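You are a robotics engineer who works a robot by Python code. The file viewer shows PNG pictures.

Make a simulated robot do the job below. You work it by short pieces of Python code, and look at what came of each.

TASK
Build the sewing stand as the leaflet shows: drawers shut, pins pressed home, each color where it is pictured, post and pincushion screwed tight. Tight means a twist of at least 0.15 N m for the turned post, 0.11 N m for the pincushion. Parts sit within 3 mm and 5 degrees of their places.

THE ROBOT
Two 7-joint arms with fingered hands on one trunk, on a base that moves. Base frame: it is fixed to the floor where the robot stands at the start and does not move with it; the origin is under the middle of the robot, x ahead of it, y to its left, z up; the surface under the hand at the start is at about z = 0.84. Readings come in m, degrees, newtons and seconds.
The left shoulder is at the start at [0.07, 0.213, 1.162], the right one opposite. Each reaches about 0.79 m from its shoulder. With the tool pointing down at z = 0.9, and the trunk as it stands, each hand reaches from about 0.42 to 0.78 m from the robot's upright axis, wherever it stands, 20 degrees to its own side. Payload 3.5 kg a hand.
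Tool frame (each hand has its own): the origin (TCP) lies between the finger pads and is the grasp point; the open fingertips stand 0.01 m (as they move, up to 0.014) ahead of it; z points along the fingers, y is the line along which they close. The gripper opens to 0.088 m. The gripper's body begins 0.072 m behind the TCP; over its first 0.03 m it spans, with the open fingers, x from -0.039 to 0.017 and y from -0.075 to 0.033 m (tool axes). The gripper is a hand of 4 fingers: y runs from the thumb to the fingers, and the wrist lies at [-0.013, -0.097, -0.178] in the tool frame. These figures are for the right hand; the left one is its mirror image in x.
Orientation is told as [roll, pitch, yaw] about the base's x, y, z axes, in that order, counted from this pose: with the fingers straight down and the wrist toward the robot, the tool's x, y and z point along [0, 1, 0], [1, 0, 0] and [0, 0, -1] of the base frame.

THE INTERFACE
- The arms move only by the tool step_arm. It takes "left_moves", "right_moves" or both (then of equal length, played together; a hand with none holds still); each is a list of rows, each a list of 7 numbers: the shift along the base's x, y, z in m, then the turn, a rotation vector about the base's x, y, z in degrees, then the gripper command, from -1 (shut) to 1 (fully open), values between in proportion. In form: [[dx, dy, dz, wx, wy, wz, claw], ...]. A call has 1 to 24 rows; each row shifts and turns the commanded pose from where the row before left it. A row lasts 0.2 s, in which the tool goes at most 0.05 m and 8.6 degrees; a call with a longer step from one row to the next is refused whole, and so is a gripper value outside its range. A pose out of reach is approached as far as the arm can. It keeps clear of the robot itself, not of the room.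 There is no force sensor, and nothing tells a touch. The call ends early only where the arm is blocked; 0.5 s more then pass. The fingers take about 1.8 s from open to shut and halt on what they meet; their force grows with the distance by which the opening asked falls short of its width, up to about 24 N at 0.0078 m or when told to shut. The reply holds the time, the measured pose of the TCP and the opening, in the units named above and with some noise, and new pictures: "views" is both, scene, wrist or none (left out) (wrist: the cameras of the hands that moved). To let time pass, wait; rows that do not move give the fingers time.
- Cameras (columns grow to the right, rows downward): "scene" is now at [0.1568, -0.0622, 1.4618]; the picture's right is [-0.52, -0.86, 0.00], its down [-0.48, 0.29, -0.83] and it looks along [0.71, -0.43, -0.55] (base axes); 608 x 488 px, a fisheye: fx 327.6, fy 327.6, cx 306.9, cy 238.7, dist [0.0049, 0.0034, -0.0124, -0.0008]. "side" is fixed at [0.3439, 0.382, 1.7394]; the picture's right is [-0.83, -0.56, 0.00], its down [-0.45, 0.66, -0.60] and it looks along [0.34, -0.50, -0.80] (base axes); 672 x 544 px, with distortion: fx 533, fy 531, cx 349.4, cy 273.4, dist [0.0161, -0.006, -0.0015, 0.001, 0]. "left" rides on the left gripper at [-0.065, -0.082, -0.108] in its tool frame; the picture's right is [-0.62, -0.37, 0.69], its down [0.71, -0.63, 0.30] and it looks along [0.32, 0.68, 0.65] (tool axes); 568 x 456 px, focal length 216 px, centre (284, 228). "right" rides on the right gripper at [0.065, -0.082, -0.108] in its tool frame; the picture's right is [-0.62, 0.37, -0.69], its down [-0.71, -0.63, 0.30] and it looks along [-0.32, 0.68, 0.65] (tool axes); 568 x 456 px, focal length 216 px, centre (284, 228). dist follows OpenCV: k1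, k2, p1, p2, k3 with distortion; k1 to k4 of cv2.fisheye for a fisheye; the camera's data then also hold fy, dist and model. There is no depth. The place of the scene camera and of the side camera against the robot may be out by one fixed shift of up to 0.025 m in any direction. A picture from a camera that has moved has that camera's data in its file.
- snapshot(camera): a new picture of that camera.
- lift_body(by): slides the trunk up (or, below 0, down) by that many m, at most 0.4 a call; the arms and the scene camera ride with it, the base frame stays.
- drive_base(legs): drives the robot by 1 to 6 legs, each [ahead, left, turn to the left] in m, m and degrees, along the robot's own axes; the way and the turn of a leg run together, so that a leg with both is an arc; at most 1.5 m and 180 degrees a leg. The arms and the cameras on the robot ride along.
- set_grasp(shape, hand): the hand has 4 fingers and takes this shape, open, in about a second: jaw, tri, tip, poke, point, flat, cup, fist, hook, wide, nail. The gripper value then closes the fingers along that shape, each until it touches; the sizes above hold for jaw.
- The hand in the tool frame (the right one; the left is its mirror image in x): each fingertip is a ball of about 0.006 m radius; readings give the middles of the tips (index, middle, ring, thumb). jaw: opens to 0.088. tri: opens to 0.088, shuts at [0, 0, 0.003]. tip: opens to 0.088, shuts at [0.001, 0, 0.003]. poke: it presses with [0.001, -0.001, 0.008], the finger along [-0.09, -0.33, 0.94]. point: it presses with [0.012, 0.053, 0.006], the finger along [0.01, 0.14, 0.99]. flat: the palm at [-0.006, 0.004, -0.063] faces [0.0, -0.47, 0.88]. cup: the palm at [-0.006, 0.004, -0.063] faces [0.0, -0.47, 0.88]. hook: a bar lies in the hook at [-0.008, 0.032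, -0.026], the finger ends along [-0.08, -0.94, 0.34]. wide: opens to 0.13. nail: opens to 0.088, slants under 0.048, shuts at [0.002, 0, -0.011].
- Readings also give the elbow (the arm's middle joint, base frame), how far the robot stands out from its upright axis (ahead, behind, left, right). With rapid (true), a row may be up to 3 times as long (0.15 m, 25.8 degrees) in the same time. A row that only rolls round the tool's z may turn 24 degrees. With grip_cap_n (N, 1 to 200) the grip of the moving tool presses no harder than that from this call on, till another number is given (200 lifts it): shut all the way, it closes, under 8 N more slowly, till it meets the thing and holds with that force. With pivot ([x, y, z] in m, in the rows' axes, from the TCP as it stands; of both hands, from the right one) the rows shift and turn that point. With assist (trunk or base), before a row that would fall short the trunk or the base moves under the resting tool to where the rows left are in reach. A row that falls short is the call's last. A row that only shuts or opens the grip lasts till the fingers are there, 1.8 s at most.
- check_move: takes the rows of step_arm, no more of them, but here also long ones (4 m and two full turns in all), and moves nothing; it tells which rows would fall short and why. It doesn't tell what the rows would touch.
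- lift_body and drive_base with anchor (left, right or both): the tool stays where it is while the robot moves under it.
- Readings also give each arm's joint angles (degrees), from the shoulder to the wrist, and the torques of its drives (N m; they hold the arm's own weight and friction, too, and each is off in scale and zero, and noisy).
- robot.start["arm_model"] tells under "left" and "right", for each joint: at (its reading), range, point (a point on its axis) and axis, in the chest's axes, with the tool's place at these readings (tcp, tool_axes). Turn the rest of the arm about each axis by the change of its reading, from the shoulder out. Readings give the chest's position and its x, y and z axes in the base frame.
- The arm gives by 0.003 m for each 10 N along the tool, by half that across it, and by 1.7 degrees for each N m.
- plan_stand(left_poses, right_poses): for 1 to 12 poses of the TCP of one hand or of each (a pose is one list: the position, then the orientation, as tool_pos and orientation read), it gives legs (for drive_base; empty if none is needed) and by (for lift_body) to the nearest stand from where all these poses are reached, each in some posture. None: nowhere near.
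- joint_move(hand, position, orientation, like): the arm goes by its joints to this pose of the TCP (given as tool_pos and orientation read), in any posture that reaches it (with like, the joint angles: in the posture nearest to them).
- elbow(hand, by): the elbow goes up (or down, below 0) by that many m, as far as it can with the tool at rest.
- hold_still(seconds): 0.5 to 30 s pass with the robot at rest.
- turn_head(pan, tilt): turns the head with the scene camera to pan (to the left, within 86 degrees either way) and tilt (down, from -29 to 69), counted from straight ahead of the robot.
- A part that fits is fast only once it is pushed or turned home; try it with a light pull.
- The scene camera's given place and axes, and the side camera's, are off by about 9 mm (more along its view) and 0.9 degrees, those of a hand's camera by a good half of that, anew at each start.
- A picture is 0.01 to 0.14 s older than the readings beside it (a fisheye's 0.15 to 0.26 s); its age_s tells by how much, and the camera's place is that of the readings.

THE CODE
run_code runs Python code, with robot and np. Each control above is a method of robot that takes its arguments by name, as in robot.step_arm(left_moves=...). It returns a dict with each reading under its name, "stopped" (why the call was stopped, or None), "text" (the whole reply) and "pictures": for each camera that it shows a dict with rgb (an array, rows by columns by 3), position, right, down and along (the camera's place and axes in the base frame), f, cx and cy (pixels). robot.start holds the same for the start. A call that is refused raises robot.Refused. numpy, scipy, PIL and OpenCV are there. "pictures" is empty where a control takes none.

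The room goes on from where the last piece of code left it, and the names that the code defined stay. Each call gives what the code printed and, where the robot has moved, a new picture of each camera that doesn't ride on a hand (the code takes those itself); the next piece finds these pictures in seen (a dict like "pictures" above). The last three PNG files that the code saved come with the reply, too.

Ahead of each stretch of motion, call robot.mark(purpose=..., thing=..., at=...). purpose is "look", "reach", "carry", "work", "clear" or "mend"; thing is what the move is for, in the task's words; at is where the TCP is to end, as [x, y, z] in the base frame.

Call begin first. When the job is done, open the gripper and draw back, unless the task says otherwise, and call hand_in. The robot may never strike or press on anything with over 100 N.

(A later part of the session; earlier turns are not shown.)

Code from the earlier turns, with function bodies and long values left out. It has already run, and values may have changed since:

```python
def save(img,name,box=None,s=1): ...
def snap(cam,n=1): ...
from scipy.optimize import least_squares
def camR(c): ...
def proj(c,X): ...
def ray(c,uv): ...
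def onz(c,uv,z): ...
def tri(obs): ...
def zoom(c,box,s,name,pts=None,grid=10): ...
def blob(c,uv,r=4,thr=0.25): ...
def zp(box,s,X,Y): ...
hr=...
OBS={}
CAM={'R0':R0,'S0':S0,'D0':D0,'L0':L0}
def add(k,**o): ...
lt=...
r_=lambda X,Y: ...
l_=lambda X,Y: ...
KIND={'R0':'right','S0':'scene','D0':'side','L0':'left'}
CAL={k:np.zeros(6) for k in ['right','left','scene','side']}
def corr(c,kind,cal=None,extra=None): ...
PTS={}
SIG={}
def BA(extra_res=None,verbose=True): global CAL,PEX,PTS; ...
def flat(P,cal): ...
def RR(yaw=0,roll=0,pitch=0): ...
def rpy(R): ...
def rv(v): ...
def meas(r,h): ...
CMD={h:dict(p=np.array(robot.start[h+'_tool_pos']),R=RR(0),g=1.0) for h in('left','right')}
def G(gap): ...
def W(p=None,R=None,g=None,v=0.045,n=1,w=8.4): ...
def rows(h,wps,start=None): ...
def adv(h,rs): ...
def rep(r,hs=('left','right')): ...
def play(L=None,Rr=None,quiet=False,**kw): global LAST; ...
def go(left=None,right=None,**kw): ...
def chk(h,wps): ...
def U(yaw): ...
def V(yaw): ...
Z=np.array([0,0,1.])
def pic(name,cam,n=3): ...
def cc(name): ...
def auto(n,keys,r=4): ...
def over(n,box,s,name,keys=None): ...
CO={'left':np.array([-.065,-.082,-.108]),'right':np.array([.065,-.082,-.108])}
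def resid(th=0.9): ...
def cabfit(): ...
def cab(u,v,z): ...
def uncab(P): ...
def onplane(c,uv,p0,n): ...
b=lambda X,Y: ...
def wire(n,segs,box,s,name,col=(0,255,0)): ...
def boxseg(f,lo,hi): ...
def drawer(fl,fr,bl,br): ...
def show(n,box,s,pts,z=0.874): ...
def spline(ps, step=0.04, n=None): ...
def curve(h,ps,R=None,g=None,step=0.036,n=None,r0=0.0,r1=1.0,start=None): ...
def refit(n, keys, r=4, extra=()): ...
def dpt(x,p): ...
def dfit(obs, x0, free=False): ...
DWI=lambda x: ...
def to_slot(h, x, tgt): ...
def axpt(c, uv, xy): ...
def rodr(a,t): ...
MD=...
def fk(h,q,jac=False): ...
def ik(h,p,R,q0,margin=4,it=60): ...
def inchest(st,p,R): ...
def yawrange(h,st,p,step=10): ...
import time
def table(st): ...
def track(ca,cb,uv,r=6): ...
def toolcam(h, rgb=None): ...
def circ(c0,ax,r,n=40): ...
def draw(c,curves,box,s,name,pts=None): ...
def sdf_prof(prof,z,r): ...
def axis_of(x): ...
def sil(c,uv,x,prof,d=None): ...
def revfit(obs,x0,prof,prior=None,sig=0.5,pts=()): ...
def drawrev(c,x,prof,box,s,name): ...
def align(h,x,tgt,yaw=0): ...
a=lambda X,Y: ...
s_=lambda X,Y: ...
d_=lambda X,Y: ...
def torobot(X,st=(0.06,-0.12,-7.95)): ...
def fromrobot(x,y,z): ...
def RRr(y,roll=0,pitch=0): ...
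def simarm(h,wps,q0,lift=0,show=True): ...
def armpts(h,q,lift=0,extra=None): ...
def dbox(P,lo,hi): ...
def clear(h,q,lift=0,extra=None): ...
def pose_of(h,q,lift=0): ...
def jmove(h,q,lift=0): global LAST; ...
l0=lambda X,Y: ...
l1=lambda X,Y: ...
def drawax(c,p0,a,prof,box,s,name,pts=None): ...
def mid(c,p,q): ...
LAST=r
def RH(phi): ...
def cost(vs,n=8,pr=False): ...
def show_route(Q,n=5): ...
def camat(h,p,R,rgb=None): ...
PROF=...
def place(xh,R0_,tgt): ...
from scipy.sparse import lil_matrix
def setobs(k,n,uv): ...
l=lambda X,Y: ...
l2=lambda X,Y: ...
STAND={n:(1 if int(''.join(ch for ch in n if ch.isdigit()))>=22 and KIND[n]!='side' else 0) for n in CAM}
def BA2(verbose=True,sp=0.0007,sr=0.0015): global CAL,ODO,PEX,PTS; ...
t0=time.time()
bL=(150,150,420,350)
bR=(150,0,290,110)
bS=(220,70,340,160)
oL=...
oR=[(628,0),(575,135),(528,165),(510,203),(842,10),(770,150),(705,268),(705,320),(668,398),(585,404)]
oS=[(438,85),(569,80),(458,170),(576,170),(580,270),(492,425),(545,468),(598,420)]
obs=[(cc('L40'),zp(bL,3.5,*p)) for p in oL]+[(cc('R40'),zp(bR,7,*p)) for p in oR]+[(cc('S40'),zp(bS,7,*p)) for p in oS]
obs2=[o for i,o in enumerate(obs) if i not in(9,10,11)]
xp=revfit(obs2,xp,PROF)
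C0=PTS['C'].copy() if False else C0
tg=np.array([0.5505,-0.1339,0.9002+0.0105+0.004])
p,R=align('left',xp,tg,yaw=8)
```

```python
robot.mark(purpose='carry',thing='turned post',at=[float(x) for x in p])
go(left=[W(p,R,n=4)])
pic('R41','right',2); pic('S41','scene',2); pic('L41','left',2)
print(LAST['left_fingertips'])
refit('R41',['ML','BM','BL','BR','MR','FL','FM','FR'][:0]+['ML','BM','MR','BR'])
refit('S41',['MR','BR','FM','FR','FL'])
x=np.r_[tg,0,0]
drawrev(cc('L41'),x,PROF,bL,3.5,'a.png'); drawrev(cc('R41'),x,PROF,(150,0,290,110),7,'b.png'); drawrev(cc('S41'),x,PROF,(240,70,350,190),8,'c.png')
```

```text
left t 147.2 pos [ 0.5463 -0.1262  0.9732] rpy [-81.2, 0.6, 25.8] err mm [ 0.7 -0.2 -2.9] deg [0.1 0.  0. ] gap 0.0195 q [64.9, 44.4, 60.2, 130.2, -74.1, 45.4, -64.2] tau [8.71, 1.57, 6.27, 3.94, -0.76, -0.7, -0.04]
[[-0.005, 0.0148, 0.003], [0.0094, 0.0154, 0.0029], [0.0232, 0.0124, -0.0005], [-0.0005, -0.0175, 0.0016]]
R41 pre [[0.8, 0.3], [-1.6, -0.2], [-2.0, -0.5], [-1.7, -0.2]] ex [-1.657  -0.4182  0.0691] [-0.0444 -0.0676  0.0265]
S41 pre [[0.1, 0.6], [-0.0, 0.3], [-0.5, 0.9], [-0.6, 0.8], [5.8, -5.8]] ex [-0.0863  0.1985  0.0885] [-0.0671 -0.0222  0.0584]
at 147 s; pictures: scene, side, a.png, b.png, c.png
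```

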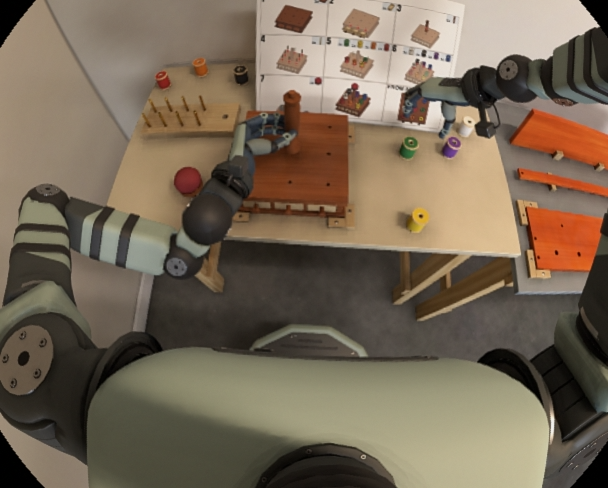

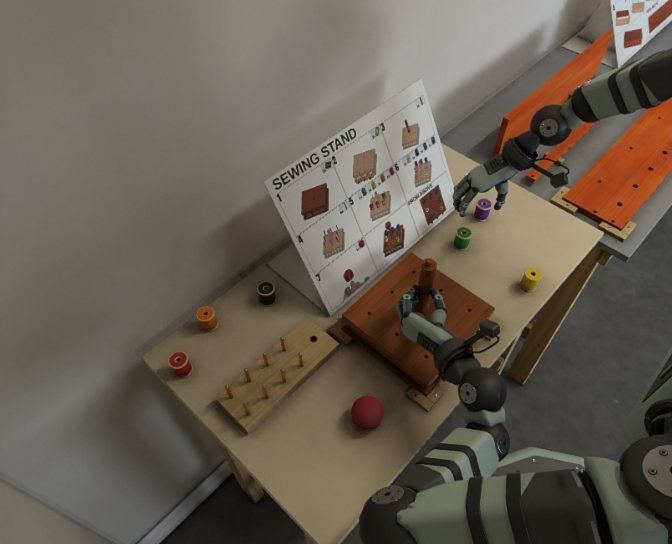

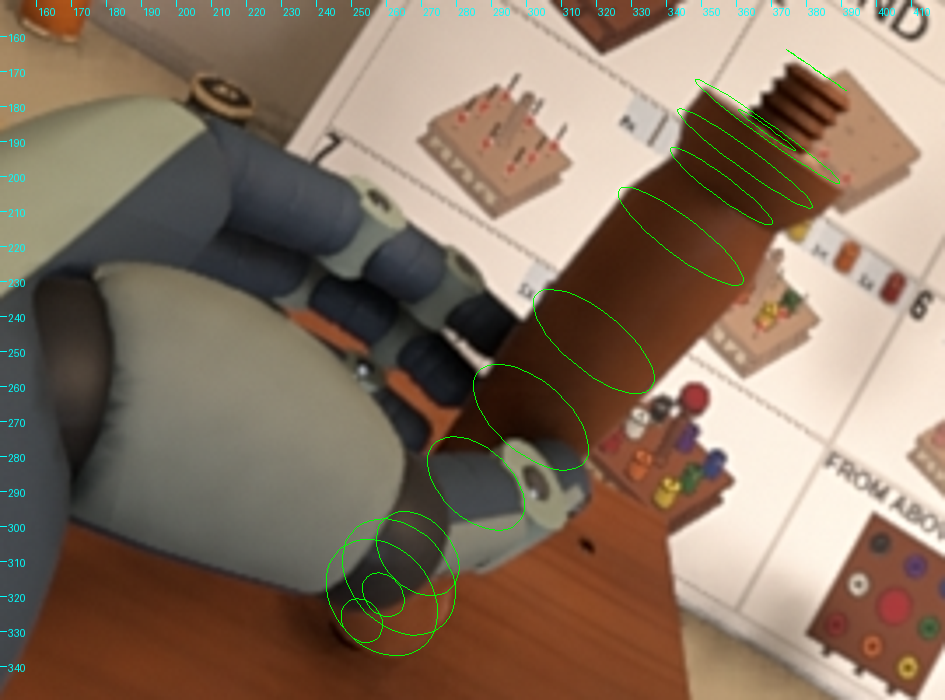

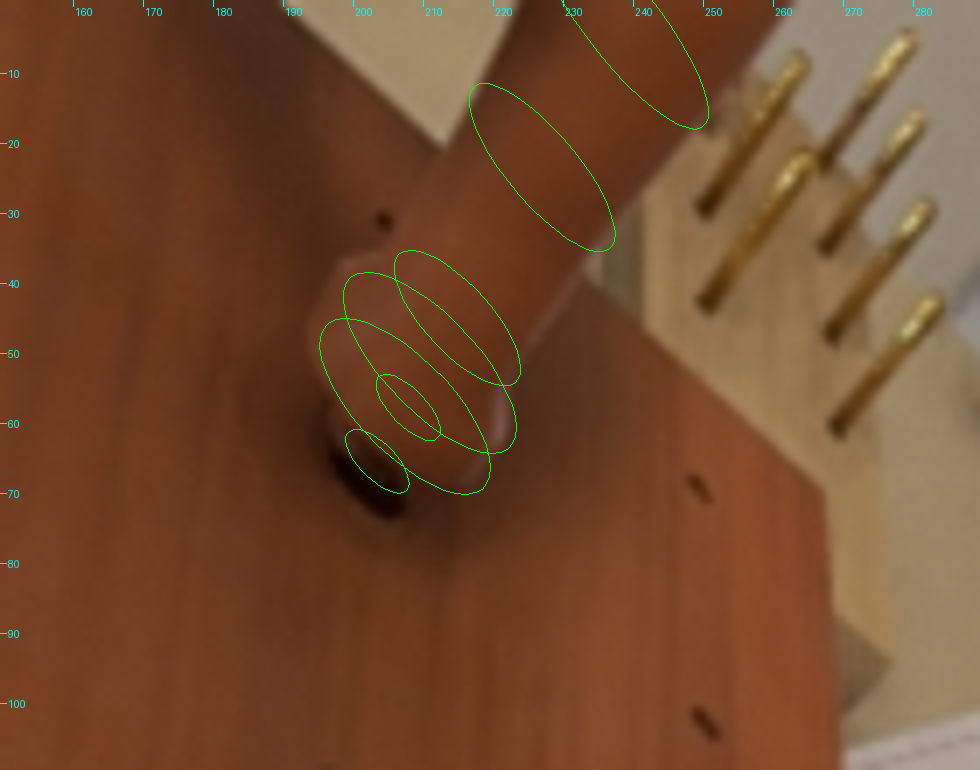

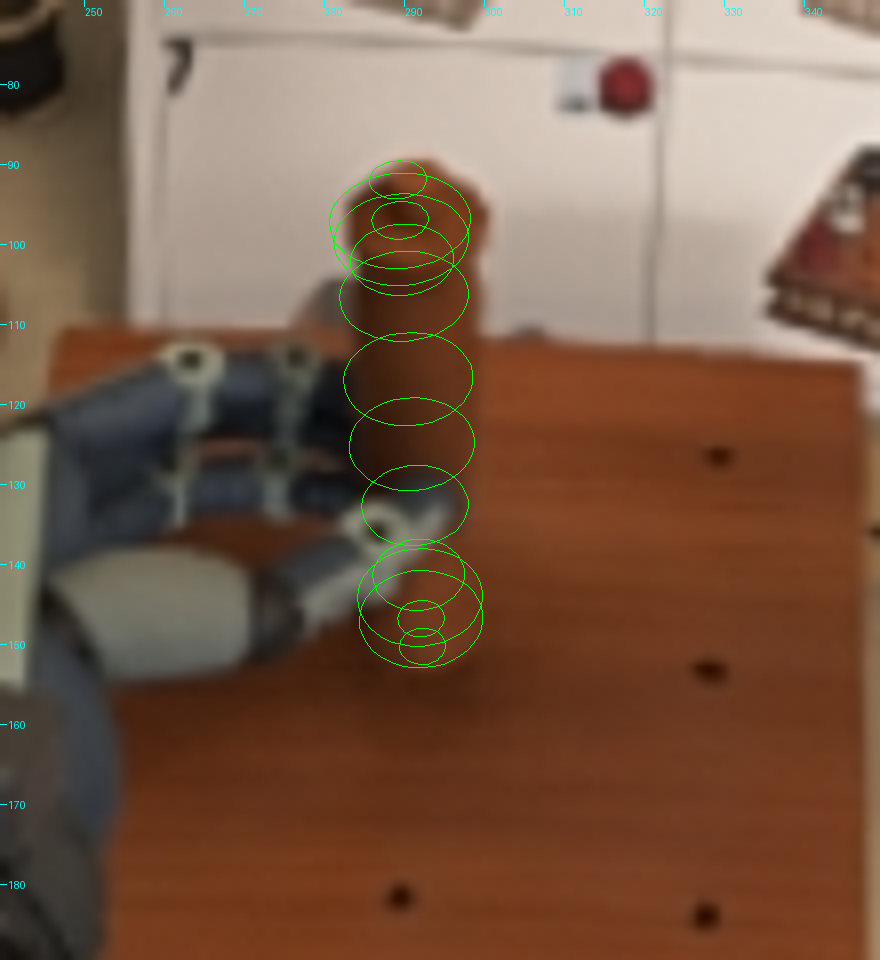

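```python
def enh(c,g=0.6):
    c=dict(c); c['rgb']=(255*(c['rgb']/255.)**g).astype(np.uint8); return c
zoom(enh(cc('R41')),(180,10,250,80),14,'a.png',grid=5); zoom(enh(cc('S41')),(265,80,315,160),12,'b.png',grid=5); zoom(cc('L41'),(230,150,410,345),5,'c.png')
```

```text
at 147 s; pictures: a.png, b.png, c.png
```

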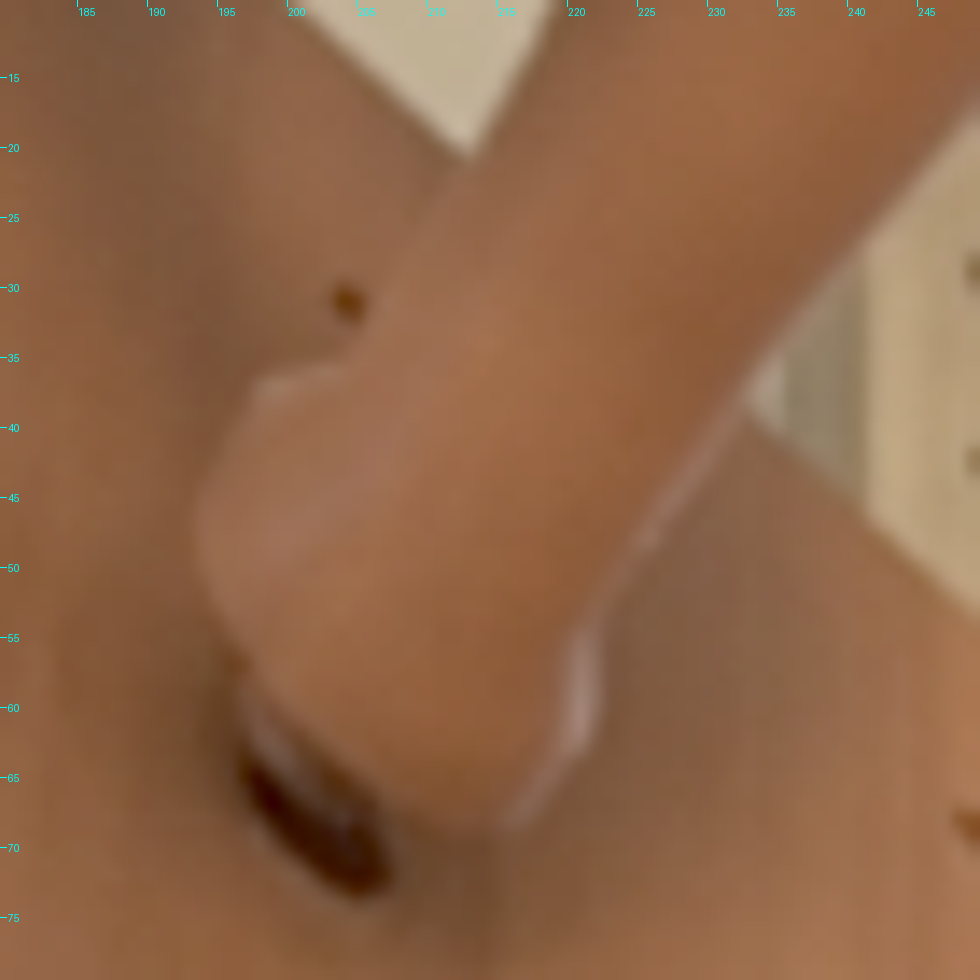

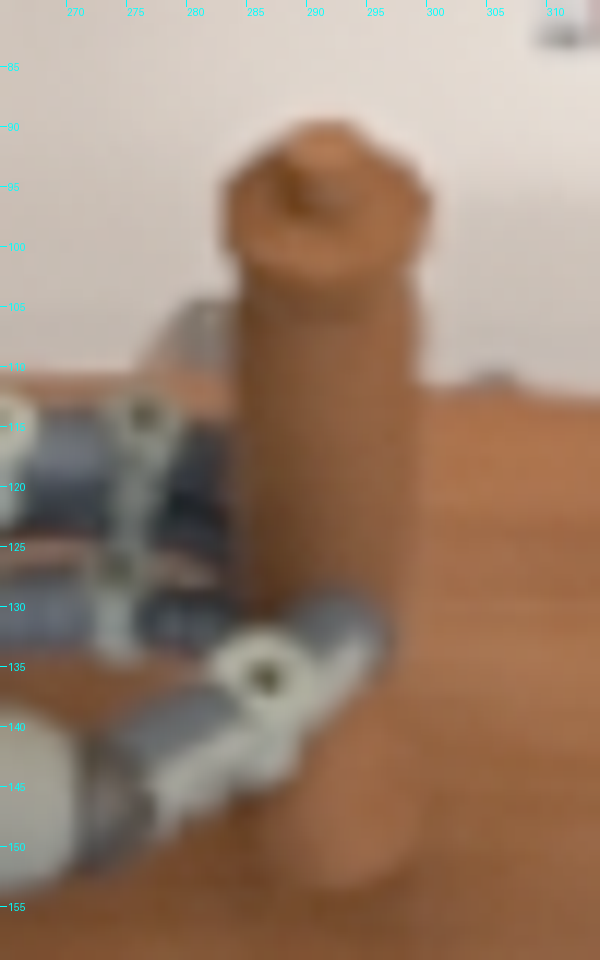

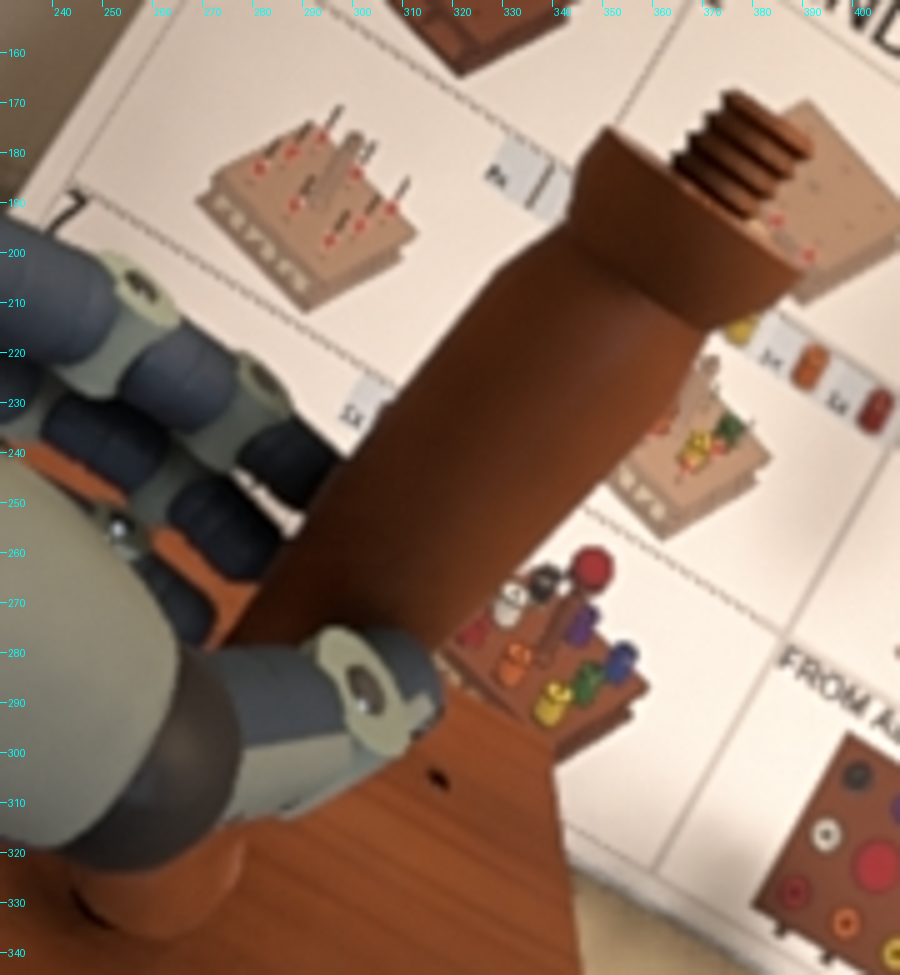

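```python
oR=[(545,0),(470,155),(255,380),(195,530),(240,660),(470,830),(525,822),(592,740),(600,650),(600,610),(745,400),(870,240),(980,95),(240,740)]
oS=[(221,195),(433,205),(237,300),(423,335),(230,450),(410,530),(423,790),(340,887),(325,118)]
oL=[(607,125),(805,268),(730,90),(813,150),(570,212),(708,330),(497,270),(665,412),(345,458),(540,545),(220,640),(440,645),(243,860),(160,938)]
obs=[(cc('R41'),zp((180,10),14,*p)) for p in oR]+[(cc('S41'),zp((265,80),12,*p)) for p in oS]+[(cc('L41'),zp((230,150),5,*p)) for p in oL]
x1=revfit(obs,np.r_[tg,0,0],PROF)
x2=revfit(obs[:len(oR)+len(oS)],np.r_[tg,0,0],PROF)
for x in(x1,x2): print('stud',x[:3]-0.0105*axis_of(x)-C0)
print(proj(cc('L41'),circ(C0,Z,0.006,8)))
print(np.round([proj(cc('L41'),PTS['BR'])[0],proj(cc('L41'),PTS['MR'])[0],zp((230,150),5,437,778)],1))
```

```text
pos [ 0.5491 -0.1325  0.9143] tilt deg [ 1.4507 -1.7866] sd [0.3 0.2 0.2] [0.3 0.2] res [-0.5 -0.4  0.6  0.2  0.6 -0.1  0.1  0.4  0.1 -0.1 -0.5 -0.7 -1.   0.7 -0.3  0.6 -0.7  0.5 -0.5 -0.5  0.5 -0.1 -0.3 -0.2  0.1 -0.2  0.2  0.1 -0.1
  0.5 -0.   0.  -0.9 -0.7 -1.8  0.2 -0.6]
pos [ 0.5488 -0.1333  0.9145] tilt deg [ 0.9517 -1.6996] sd [0.4 0.8 0.5] [0.4 0.5] res [-0.8 -0.7  0.5  0.   0.3 -0.1  0.1  0.5  0.2  0.1 -0.3 -0.4 -0.6  0.6  0.1  0.2 -0.2  0.1 -0.1 -0.9  0.1 -0.2  0.1]
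stud [-0.0017  0.0016  0.0037]
stud [-0.002   0.0009  0.0039]
[[243.8188 327.5162]
 [245.9933 333.7883]
 [251.8098 336.7183]
 [256.6014 334.0031]
 [256.7948 327.9883]
 [252.5039 323.1578]
 [246.8177 322.8805]
 [243.8188 327.5162]]
[[318.  306.6]
 [318.5 365.6]
 [316.9 305.1]]
at 147 s; pictures: none, as the robot has not moved
```

```python
x=(x1+x2)/2
tg=np.array([0.5505,-0.1338,0.9002+0.0105+0.002]); pa,R=align('left',x,tg)
pb=pa-0.005*Z
robot.mark(purpose='carry',thing='turned post',at=[float(v) for v in pb])
go(left=[W(pa,R,n=1),W(pb,R,n=2)])
pic('R42','right',2); pic('S42','scene',2); pic('L42','left',2)
print(LAST['left_fingertips'])
refit('R42',['BM','MR','BR']); refit('S42',['MR','BR','FM','FR'])
x=np.r_[tg-0.005*Z,0,0]
drawrev(cc('L42'),x,PROF,(230,150,410,345),5,'c.png'); drawrev(enh(cc('R42')),x,PROF,(180,10,250,80),14,'a.png'); drawrev(enh(cc('S42')),x,PROF,(265,80,315,160),12,'b.png')
```

```text
left t 148.3 pos [ 0.546  -0.1265  0.9698] rpy [-83.5, 0.2, 25.8] err mm [ 0.1 -1.5  0.8] deg [-0.1 -0.1  0.1] gap 0.0177 q [59.7, 44.7, 63.8, 127.8, -73.1, 40.8, -63.8] tau [9.06, 2.41, 5.41, 4.13, -0.58, -0.76, -0.04]
[[-0.0056, 0.0143, 0.0031], [0.0096, 0.0134, 0.0033], [0.0229, 0.0146, 0.0004], [-0.0005, -0.0146, 0.0022]]
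R42 pre [[-1.6, -0.4], [-2.1, -0.5], [-1.5, -0.4]] ex [-1.1063 -0.0997 -0.2877] [ 0.0325 -0.1468 -0.0403]
S42 pre [[-0.2, 0.8], [-0.1, 0.7], [-0.4, 0.6], [-0.4, 1.1]] ex [-0.1384  0.2545 -0.0083] [-0.1029 -0.0422  0.0354]
at 148 s; pictures: scene, side, c.png, a.png, b.png
```

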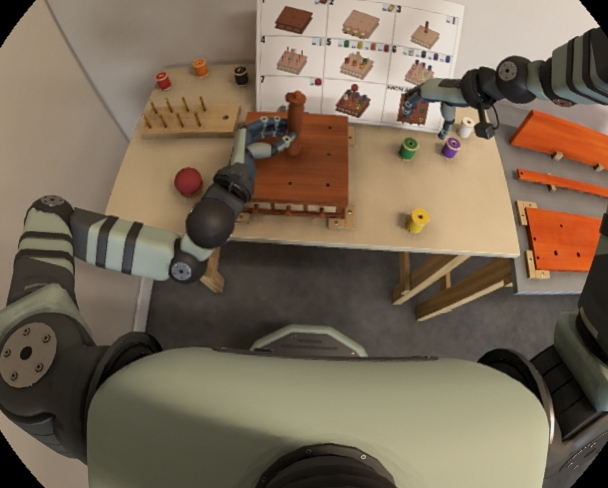

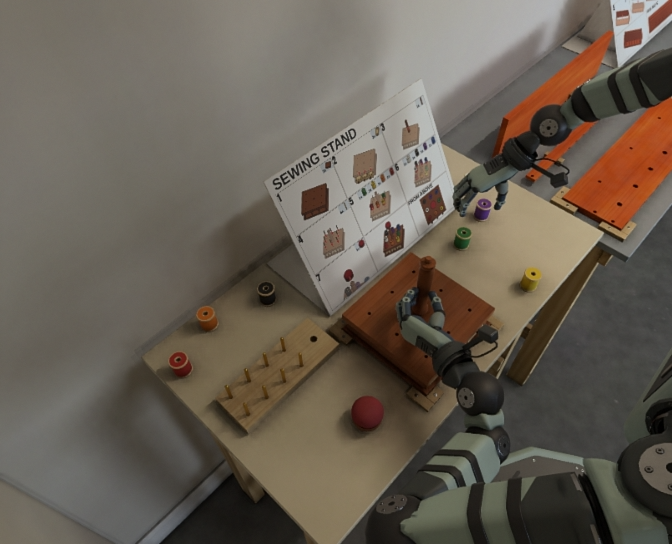

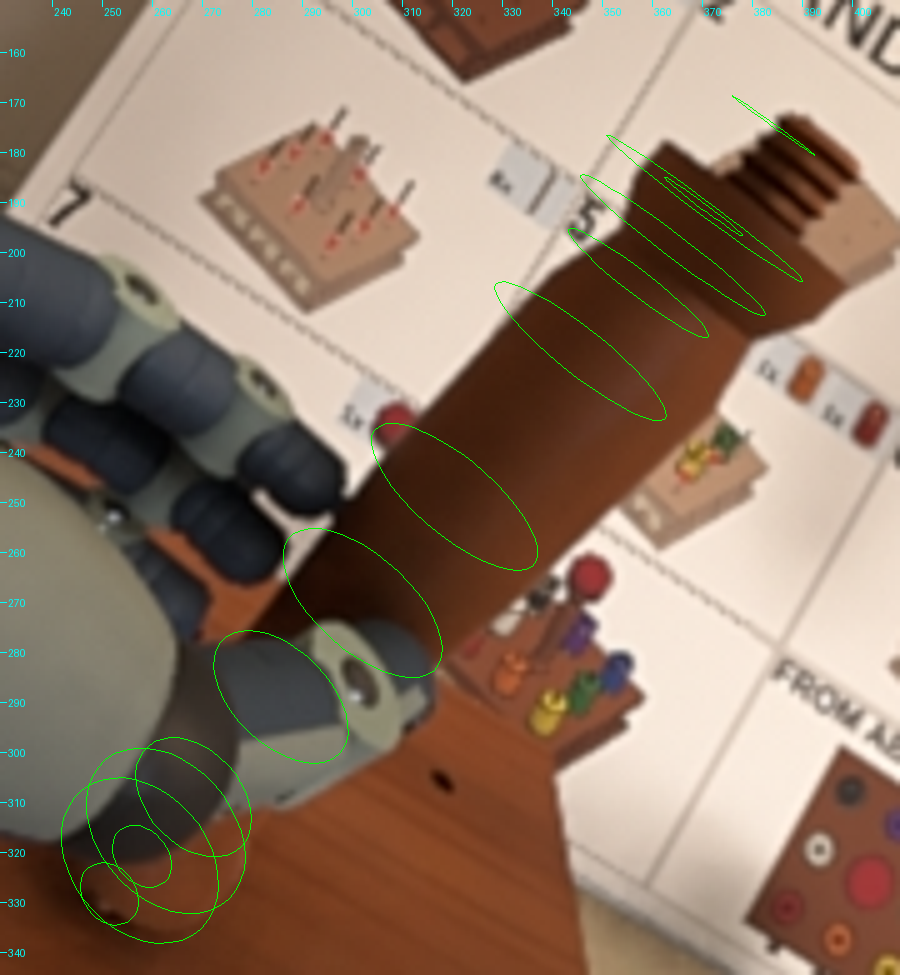

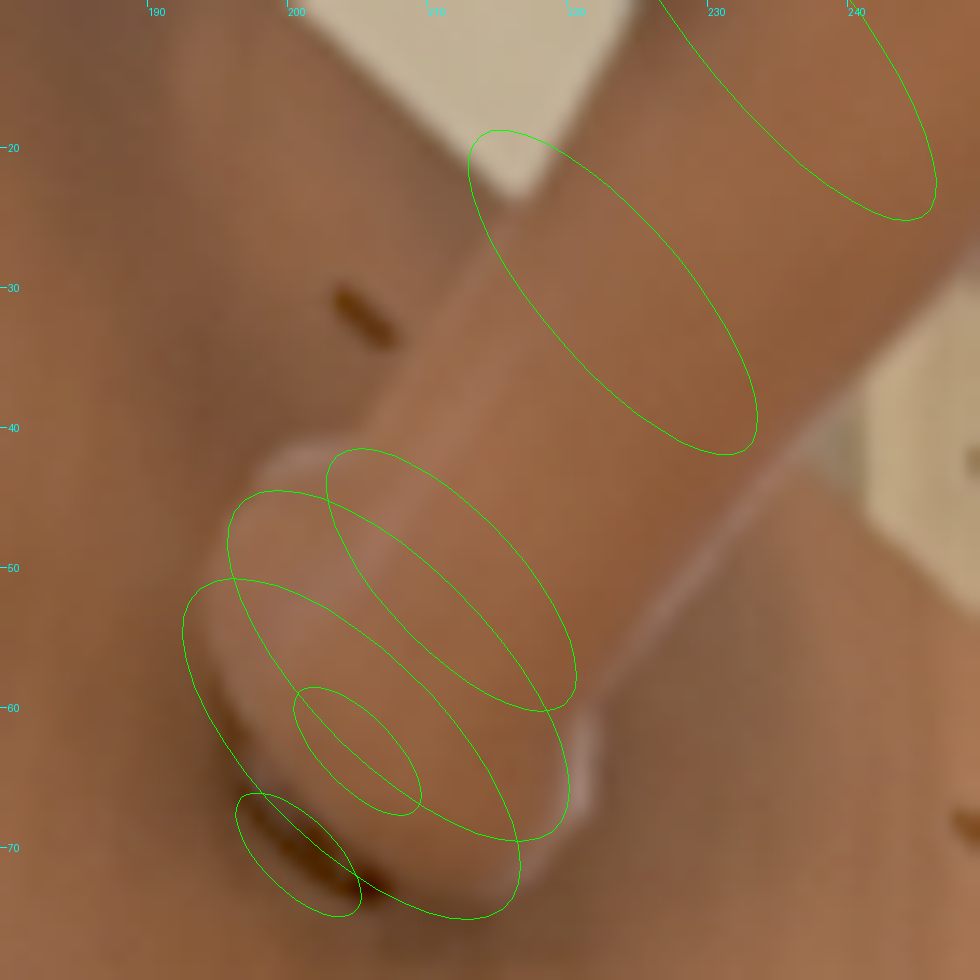

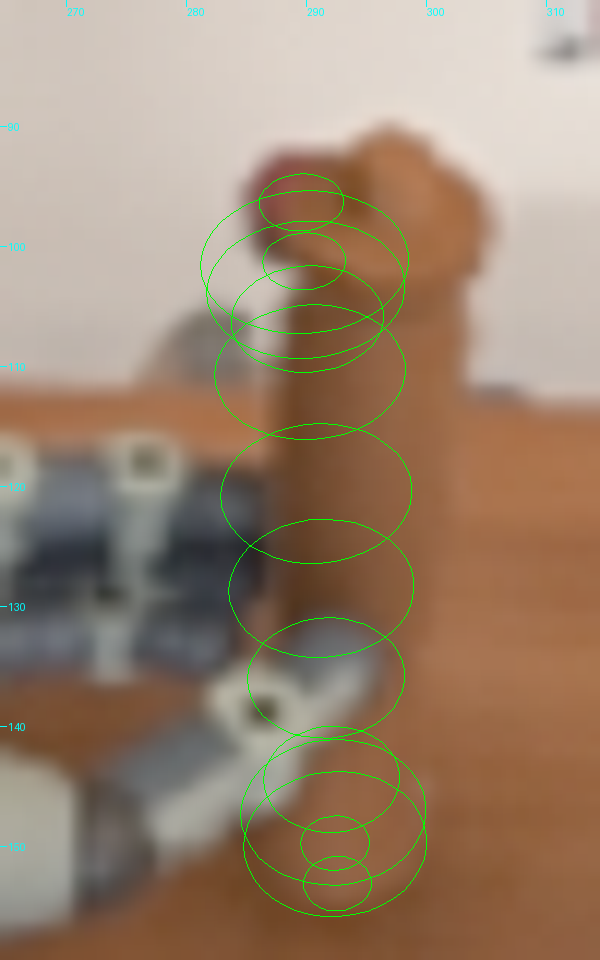

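```python
pic('R43','right',2); pic('S43','scene',2); pic('L43','left',2); pic('D43','side',2)
r=robot.snapshot(camera='left'); print(r.get('time'), r['text'][:300])
refit('R43',['ML','BM','MR','BR']); refit('S43',['MR','BR','FM','FR'])
zoom(enh(cc('R43')),(180,0,270,80),11,'a.png',grid=5); zoom(enh(cc('S43')),(265,80,315,160),12,'b.png',grid=5); zoom(enh(cc('L43'),.75),(230,150,410,345),5,'c.png')
```

```text
None taken
R43 pre [[-1.6, -0.3], [-1.6, -0.4], [-2.1, -0.5], [-1.5, -0.4]] ex [-1.3441 -0.2634 -0.1424] [ 0.0049 -0.1009 -0.0308]
S43 pre [[-0.1, 0.8], [-0.1, 0.7], [-0.5, 0.6], [-0.4, 1.1]] ex [-0.1359  0.2521 -0.0081] [-0.1029 -0.0417  0.0351]
at 148 s; pictures: a.png, b.png, c.png
```

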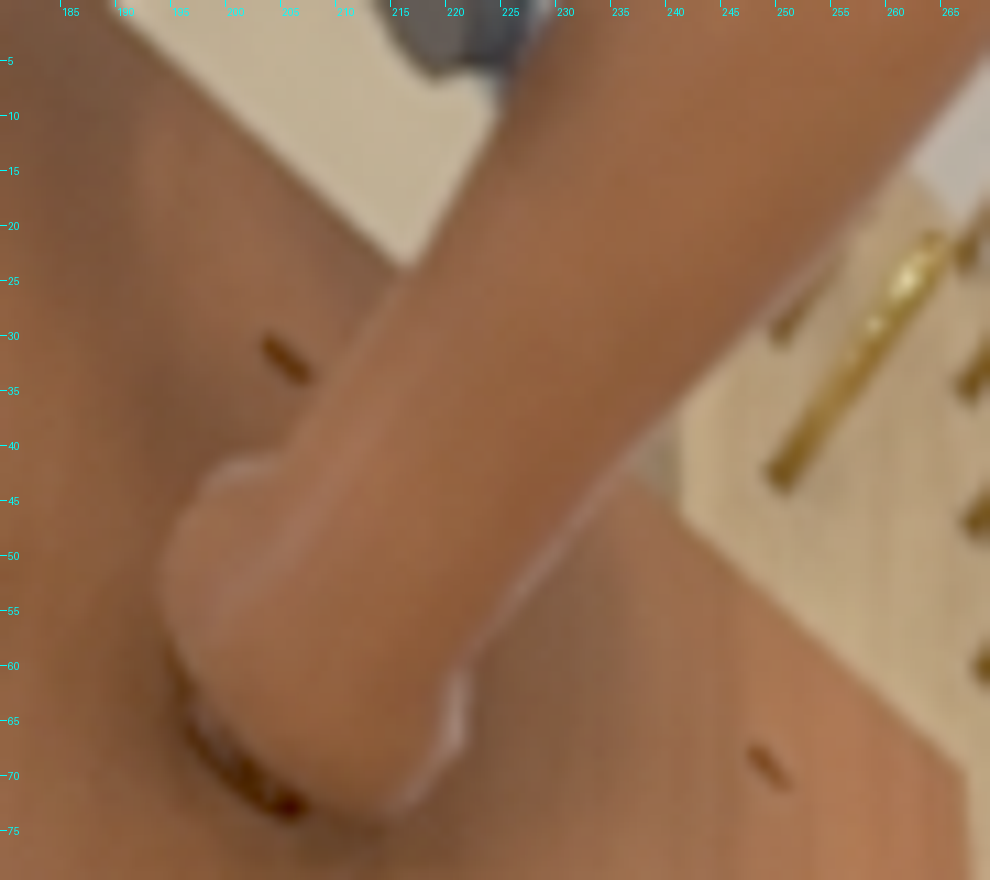

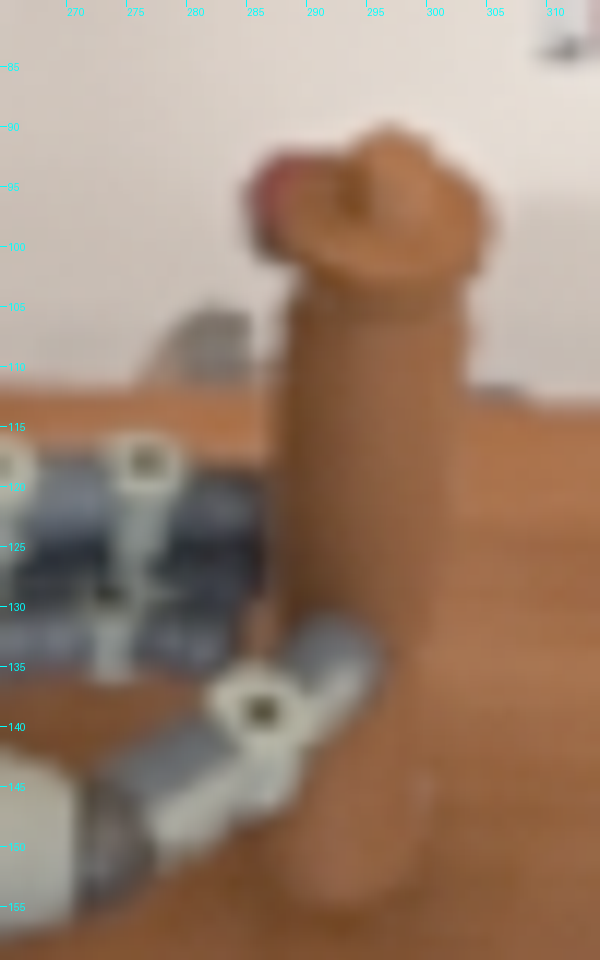

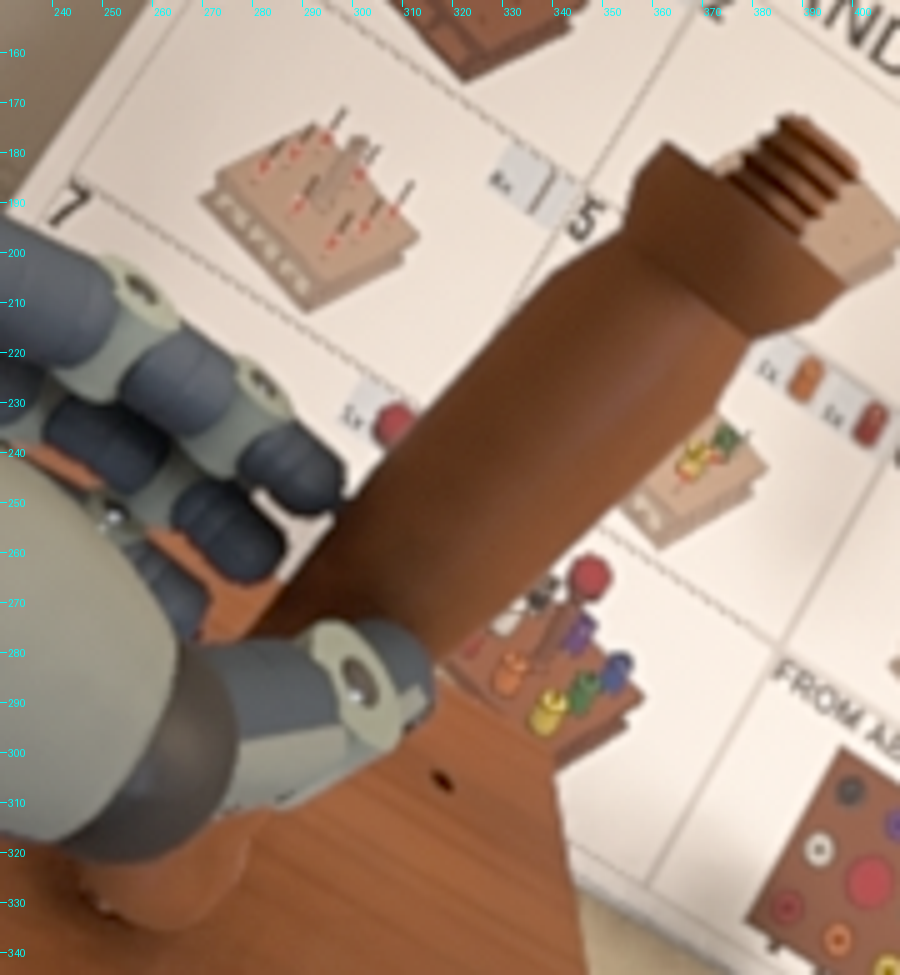

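```python
oR=[(545,5),(410,265),(290,450),(205,480),(160,570),(180,660),(370,818),(415,808),(466,740),(468,690),(470,640),(630,455),(680,405),(910,160),(985,55)]
oS=[(497,225),(288,320),(468,330),(275,470),(455,490),(432,810),(340,905),(390,122),(480,275)]
oL=[(665,141),(848,285),(790,113),(860,167),(622,228),(752,338),(553,273),(713,412),(380,462),(580,552),(260,612),(440,660),(248,850),(170,930)]
obs=[(cc('R43'),zp((180,0),11,*p)) for p in oR]+[(cc('S43'),zp((265,80),12,*p)) for p in oS]+[(cc('L43'),zp((230,150),5,*p)) for p in oL]
x1=revfit(obs,np.r_[tg,0,0],PROF)
x2=revfit(obs[:len(oR)+len(oS)],np.r_[tg,0,0],PROF)
for x in(x1,x2): print('stud',x[:3]-0.0105*axis_of(x)-C0,'top',x[:3]+0.1*axis_of(x))
print(yawrange('right',(0.06,-0.12,-7.95,0),[0.555,-0.14,1.005],5), yawrange('right',(0.06,-0.12,-7.95,0),[0.555,-0.14,1.06],5))
print(yawrange('left',(0.06,-0.12,-7.95,0),[0.555,-0.14,1.005],5))
print(MD['right']['rng'], MD['right']['ax'], MD['right']['R'])
pL=CMD['left']['p']; RL=CMD['left']['R']
chk('left',[W(pL-0.05*RL[:,2]+0.02*Z),W([0.58,-0.02,1.03],RR(15,-45)),W([0.678,0.063,0.96],RR(-8))])
```

```text
pos [ 0.5508 -0.1332  0.9104] tilt deg [ 3.0959 -4.6665] sd [0.2 0.4 0.2] [0.2 0.3] res [-0.3 -0.5 -0.1  0.2  0.   0.4  0.1  0.5  0.5  0.1 -0.5 -0.8 -0.7 -0.  -0.3  1.5 -1.2  0.5 -1.1  0.4  0.6  0.3 -0.1  1.5  0.6  0.3 -0.  -0.2  0.8
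 -0.2  0.9  0.5  0.1  1.  -0.3 -2.3 -0.9  0.1]
pos [ 0.5506 -0.1339  0.9106] tilt deg [ 2.5048 -5.1744] sd [0.4 0.8 0.6] [0.3 0.5] res [-0.6 -0.7 -0.1  0.2  0.   0.2 -0.   0.4  0.4  0.1 -0.5 -0.8 -0.7  0.2 -0.1  0.2 -0.2 -0.6 -0.3 -0.5  0.2  0.3  0.2  0.2]
stud [-0.0004  0.0015 -0.0002] top [ 0.5562 -0.1413  1.0099]
stud [-0.0004  0.0009  0.    ] top [ 0.555  -0.1429  1.0101]
[-35, 165] [-35, 160]
[-240, 55]
[[ -66.  170.]
 [ -23.  147.]
 [-147.  147.]
 [   2.  144.]
 [ -84.   84.]
 [-115.  115.]
 [-172.  172.]] [[ 0.     -1.     -0.0001]
 [ 0.9584  0.     -0.2854]
 [ 0.2757  0.2589  0.9257]
 [ 0.6335  0.6754 -0.3776]
 [-0.562   0.0662 -0.8245]
 [-0.0555 -0.9976 -0.0422]
 [ 0.6052  0.     -0.7961]] [[ 0.      1.      0.0043]
 [ 1.      0.      0.    ]
 [ 0.      0.0043 -1.    ]]
every row is in reach
left fingertips at the last pose, as now bent (base frame): [[0.691, 0.056, 0.957], [0.694, 0.07, 0.957], [0.696, 0.083, 0.96], [0.663, 0.065, 0.958]]
at 148 s; pictures: scene, side
```

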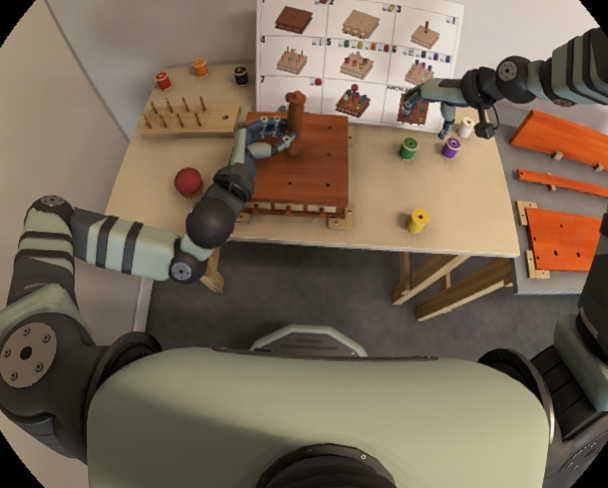

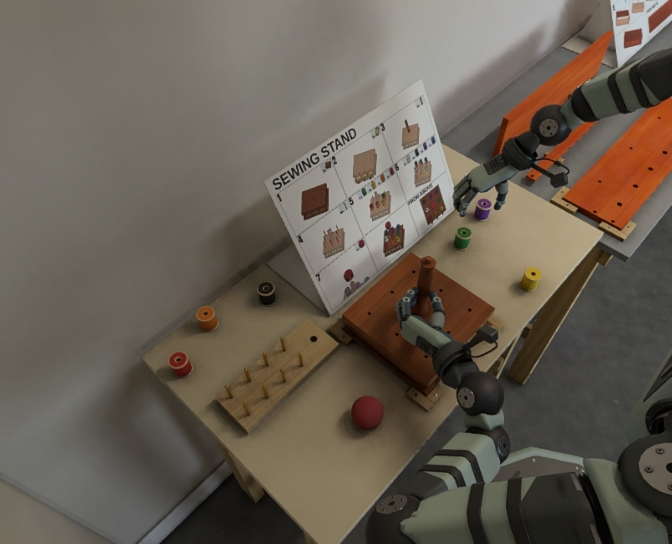

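```python
xP=(x1+x2)/2; gp=xP[:3]+0.098*axis_of(xP); print(gp)
hov=np.array([gp[0],gp[1],1.072])
wp=curve('right',[[0.558,-0.33,1.04],[0.557,-0.23,1.085],hov],RR(140),g=G(0.052),step=0.03)
print(len(wp)); 
robot.mark(purpose='reach',thing='turned post',at=[float(gp[0]),float(gp[1]),1.011])
go(right=wp)
pic('R44','right',2); pic('S44','scene',2); pic('L44','left',2)
print(LAST['right_fingertips'])
drawrev(cc('R44'),xP,PROF,(150,120,450,420),3,'a.png'); drawrev(cc('L44'),xP,PROF,(200,40,480,345),3,'b.png')
```

```text
[ 0.5555 -0.1419  1.008 ]
12
right t 152.8 pos [ 0.555  -0.1432  1.0752] rpy [0.1, -0.2, 139.9] err mm [-0.5 -1.3  3.2] deg [ 0.1  0.2 -0.1] gap 0.0532 q [115.2, -6.1, 42.6, 44.4, -25.2, -95.8, -90.3] tau [15.25, 1.86, 3.09, -4.07, -0.5, -0.15, 0.03]
[[0.0049, 0.0319, 0.0041], [-0.0086, 0.0319, 0.0026], [-0.0228, 0.0331, 0.0], [0.0, -0.0315, 0.0031]]
at 153 s; pictures: scene, side, a.png, b.png
```

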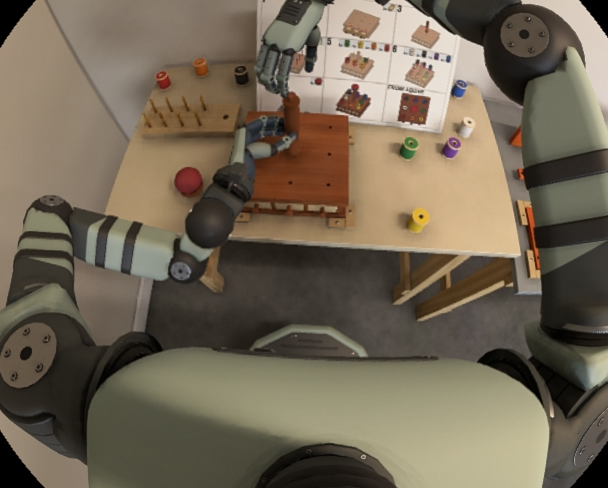

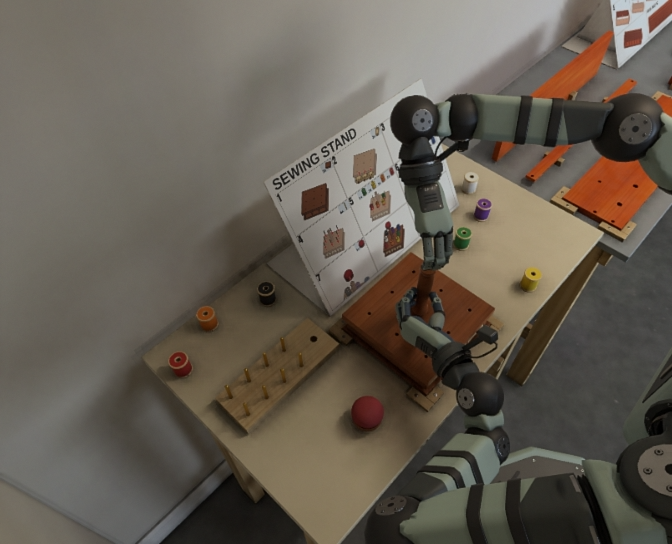

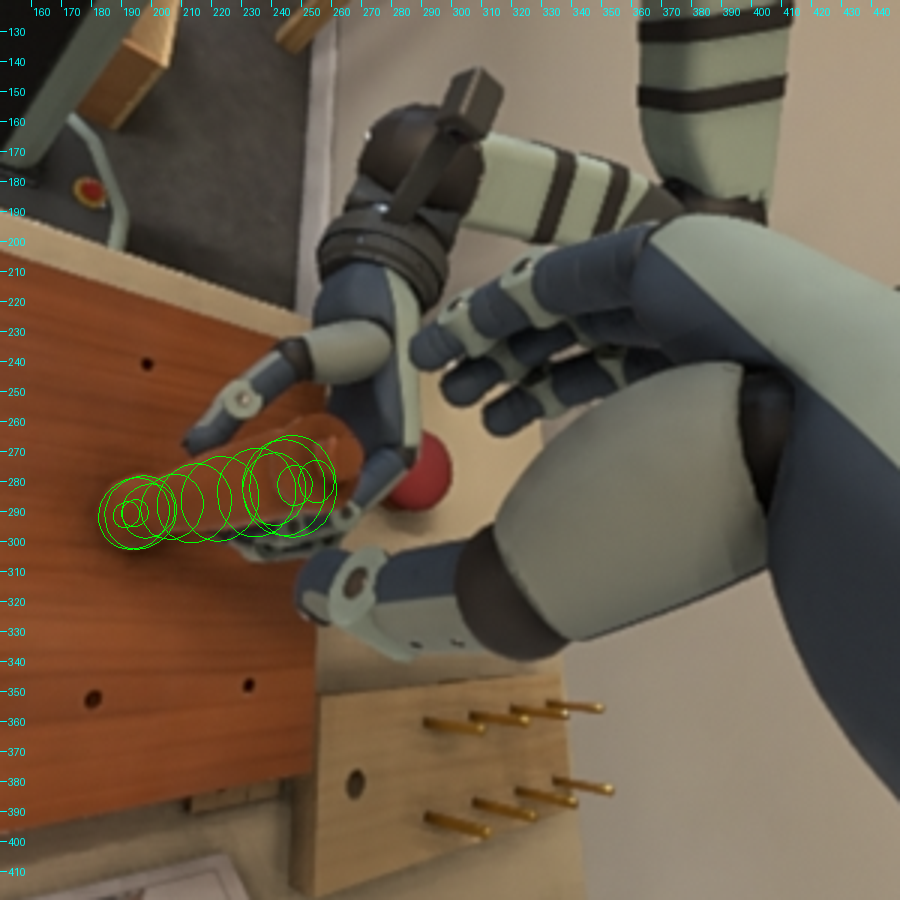

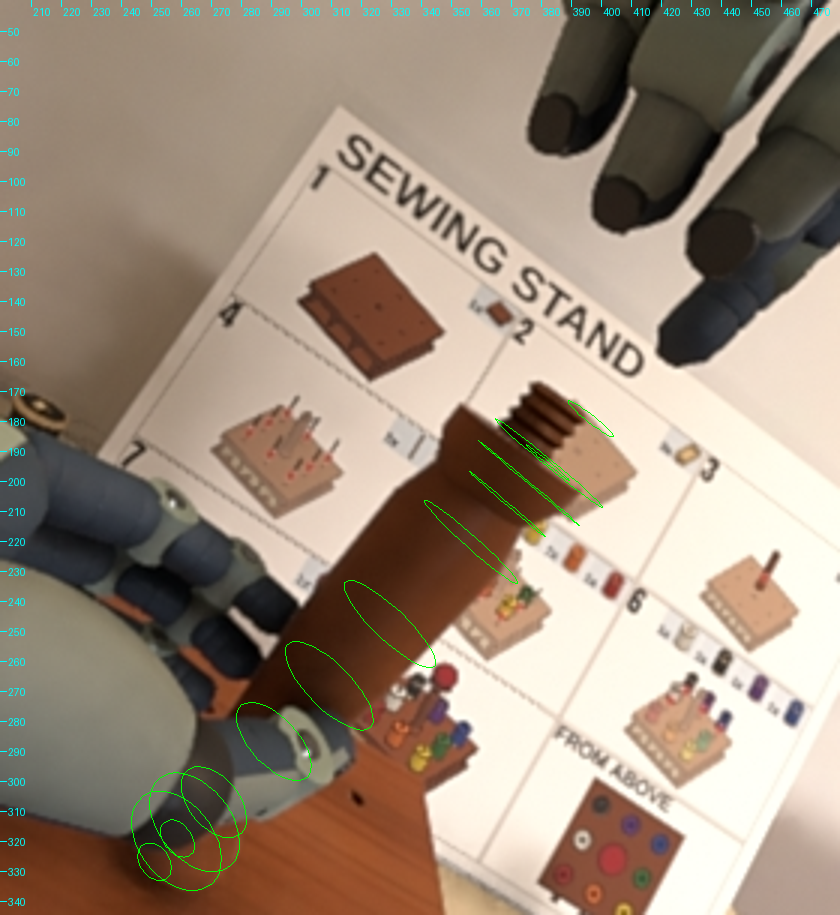

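```python
refit('R44',['FM','ML','BM','BL'][:0]+['FM','BM','BL']); refit('S44',['MR','BR','FM','FR'])
x=np.r_[xP[:3],0,0]
drawrev(enh(cc('R44')),x,PROF,(175,240,285,320),9,'a.png'); drawrev(enh(cc('S44')),x,PROF,(265,80,315,160),12,'b.png'); drawrev(enh(cc('L44'),.75),x,PROF,(230,150,410,345),5,'c.png')
```

```text
R44 pre [[0.3, 0.5], [0.1, 0.2], [0.1, 0.2]] ex [0.0322 0.1927 0.1663] [-0.0382  0.0244  0.0043]
S44 pre [[-0.2, 0.7], [-0.2, 0.5], [-0.4, 0.7], [-0.3, 0.9]] ex [-0.1322  0.256  -0.0193] [-0.0894 -0.0396  0.0125]
at 153 s; pictures: a.png, b.png, c.png
```

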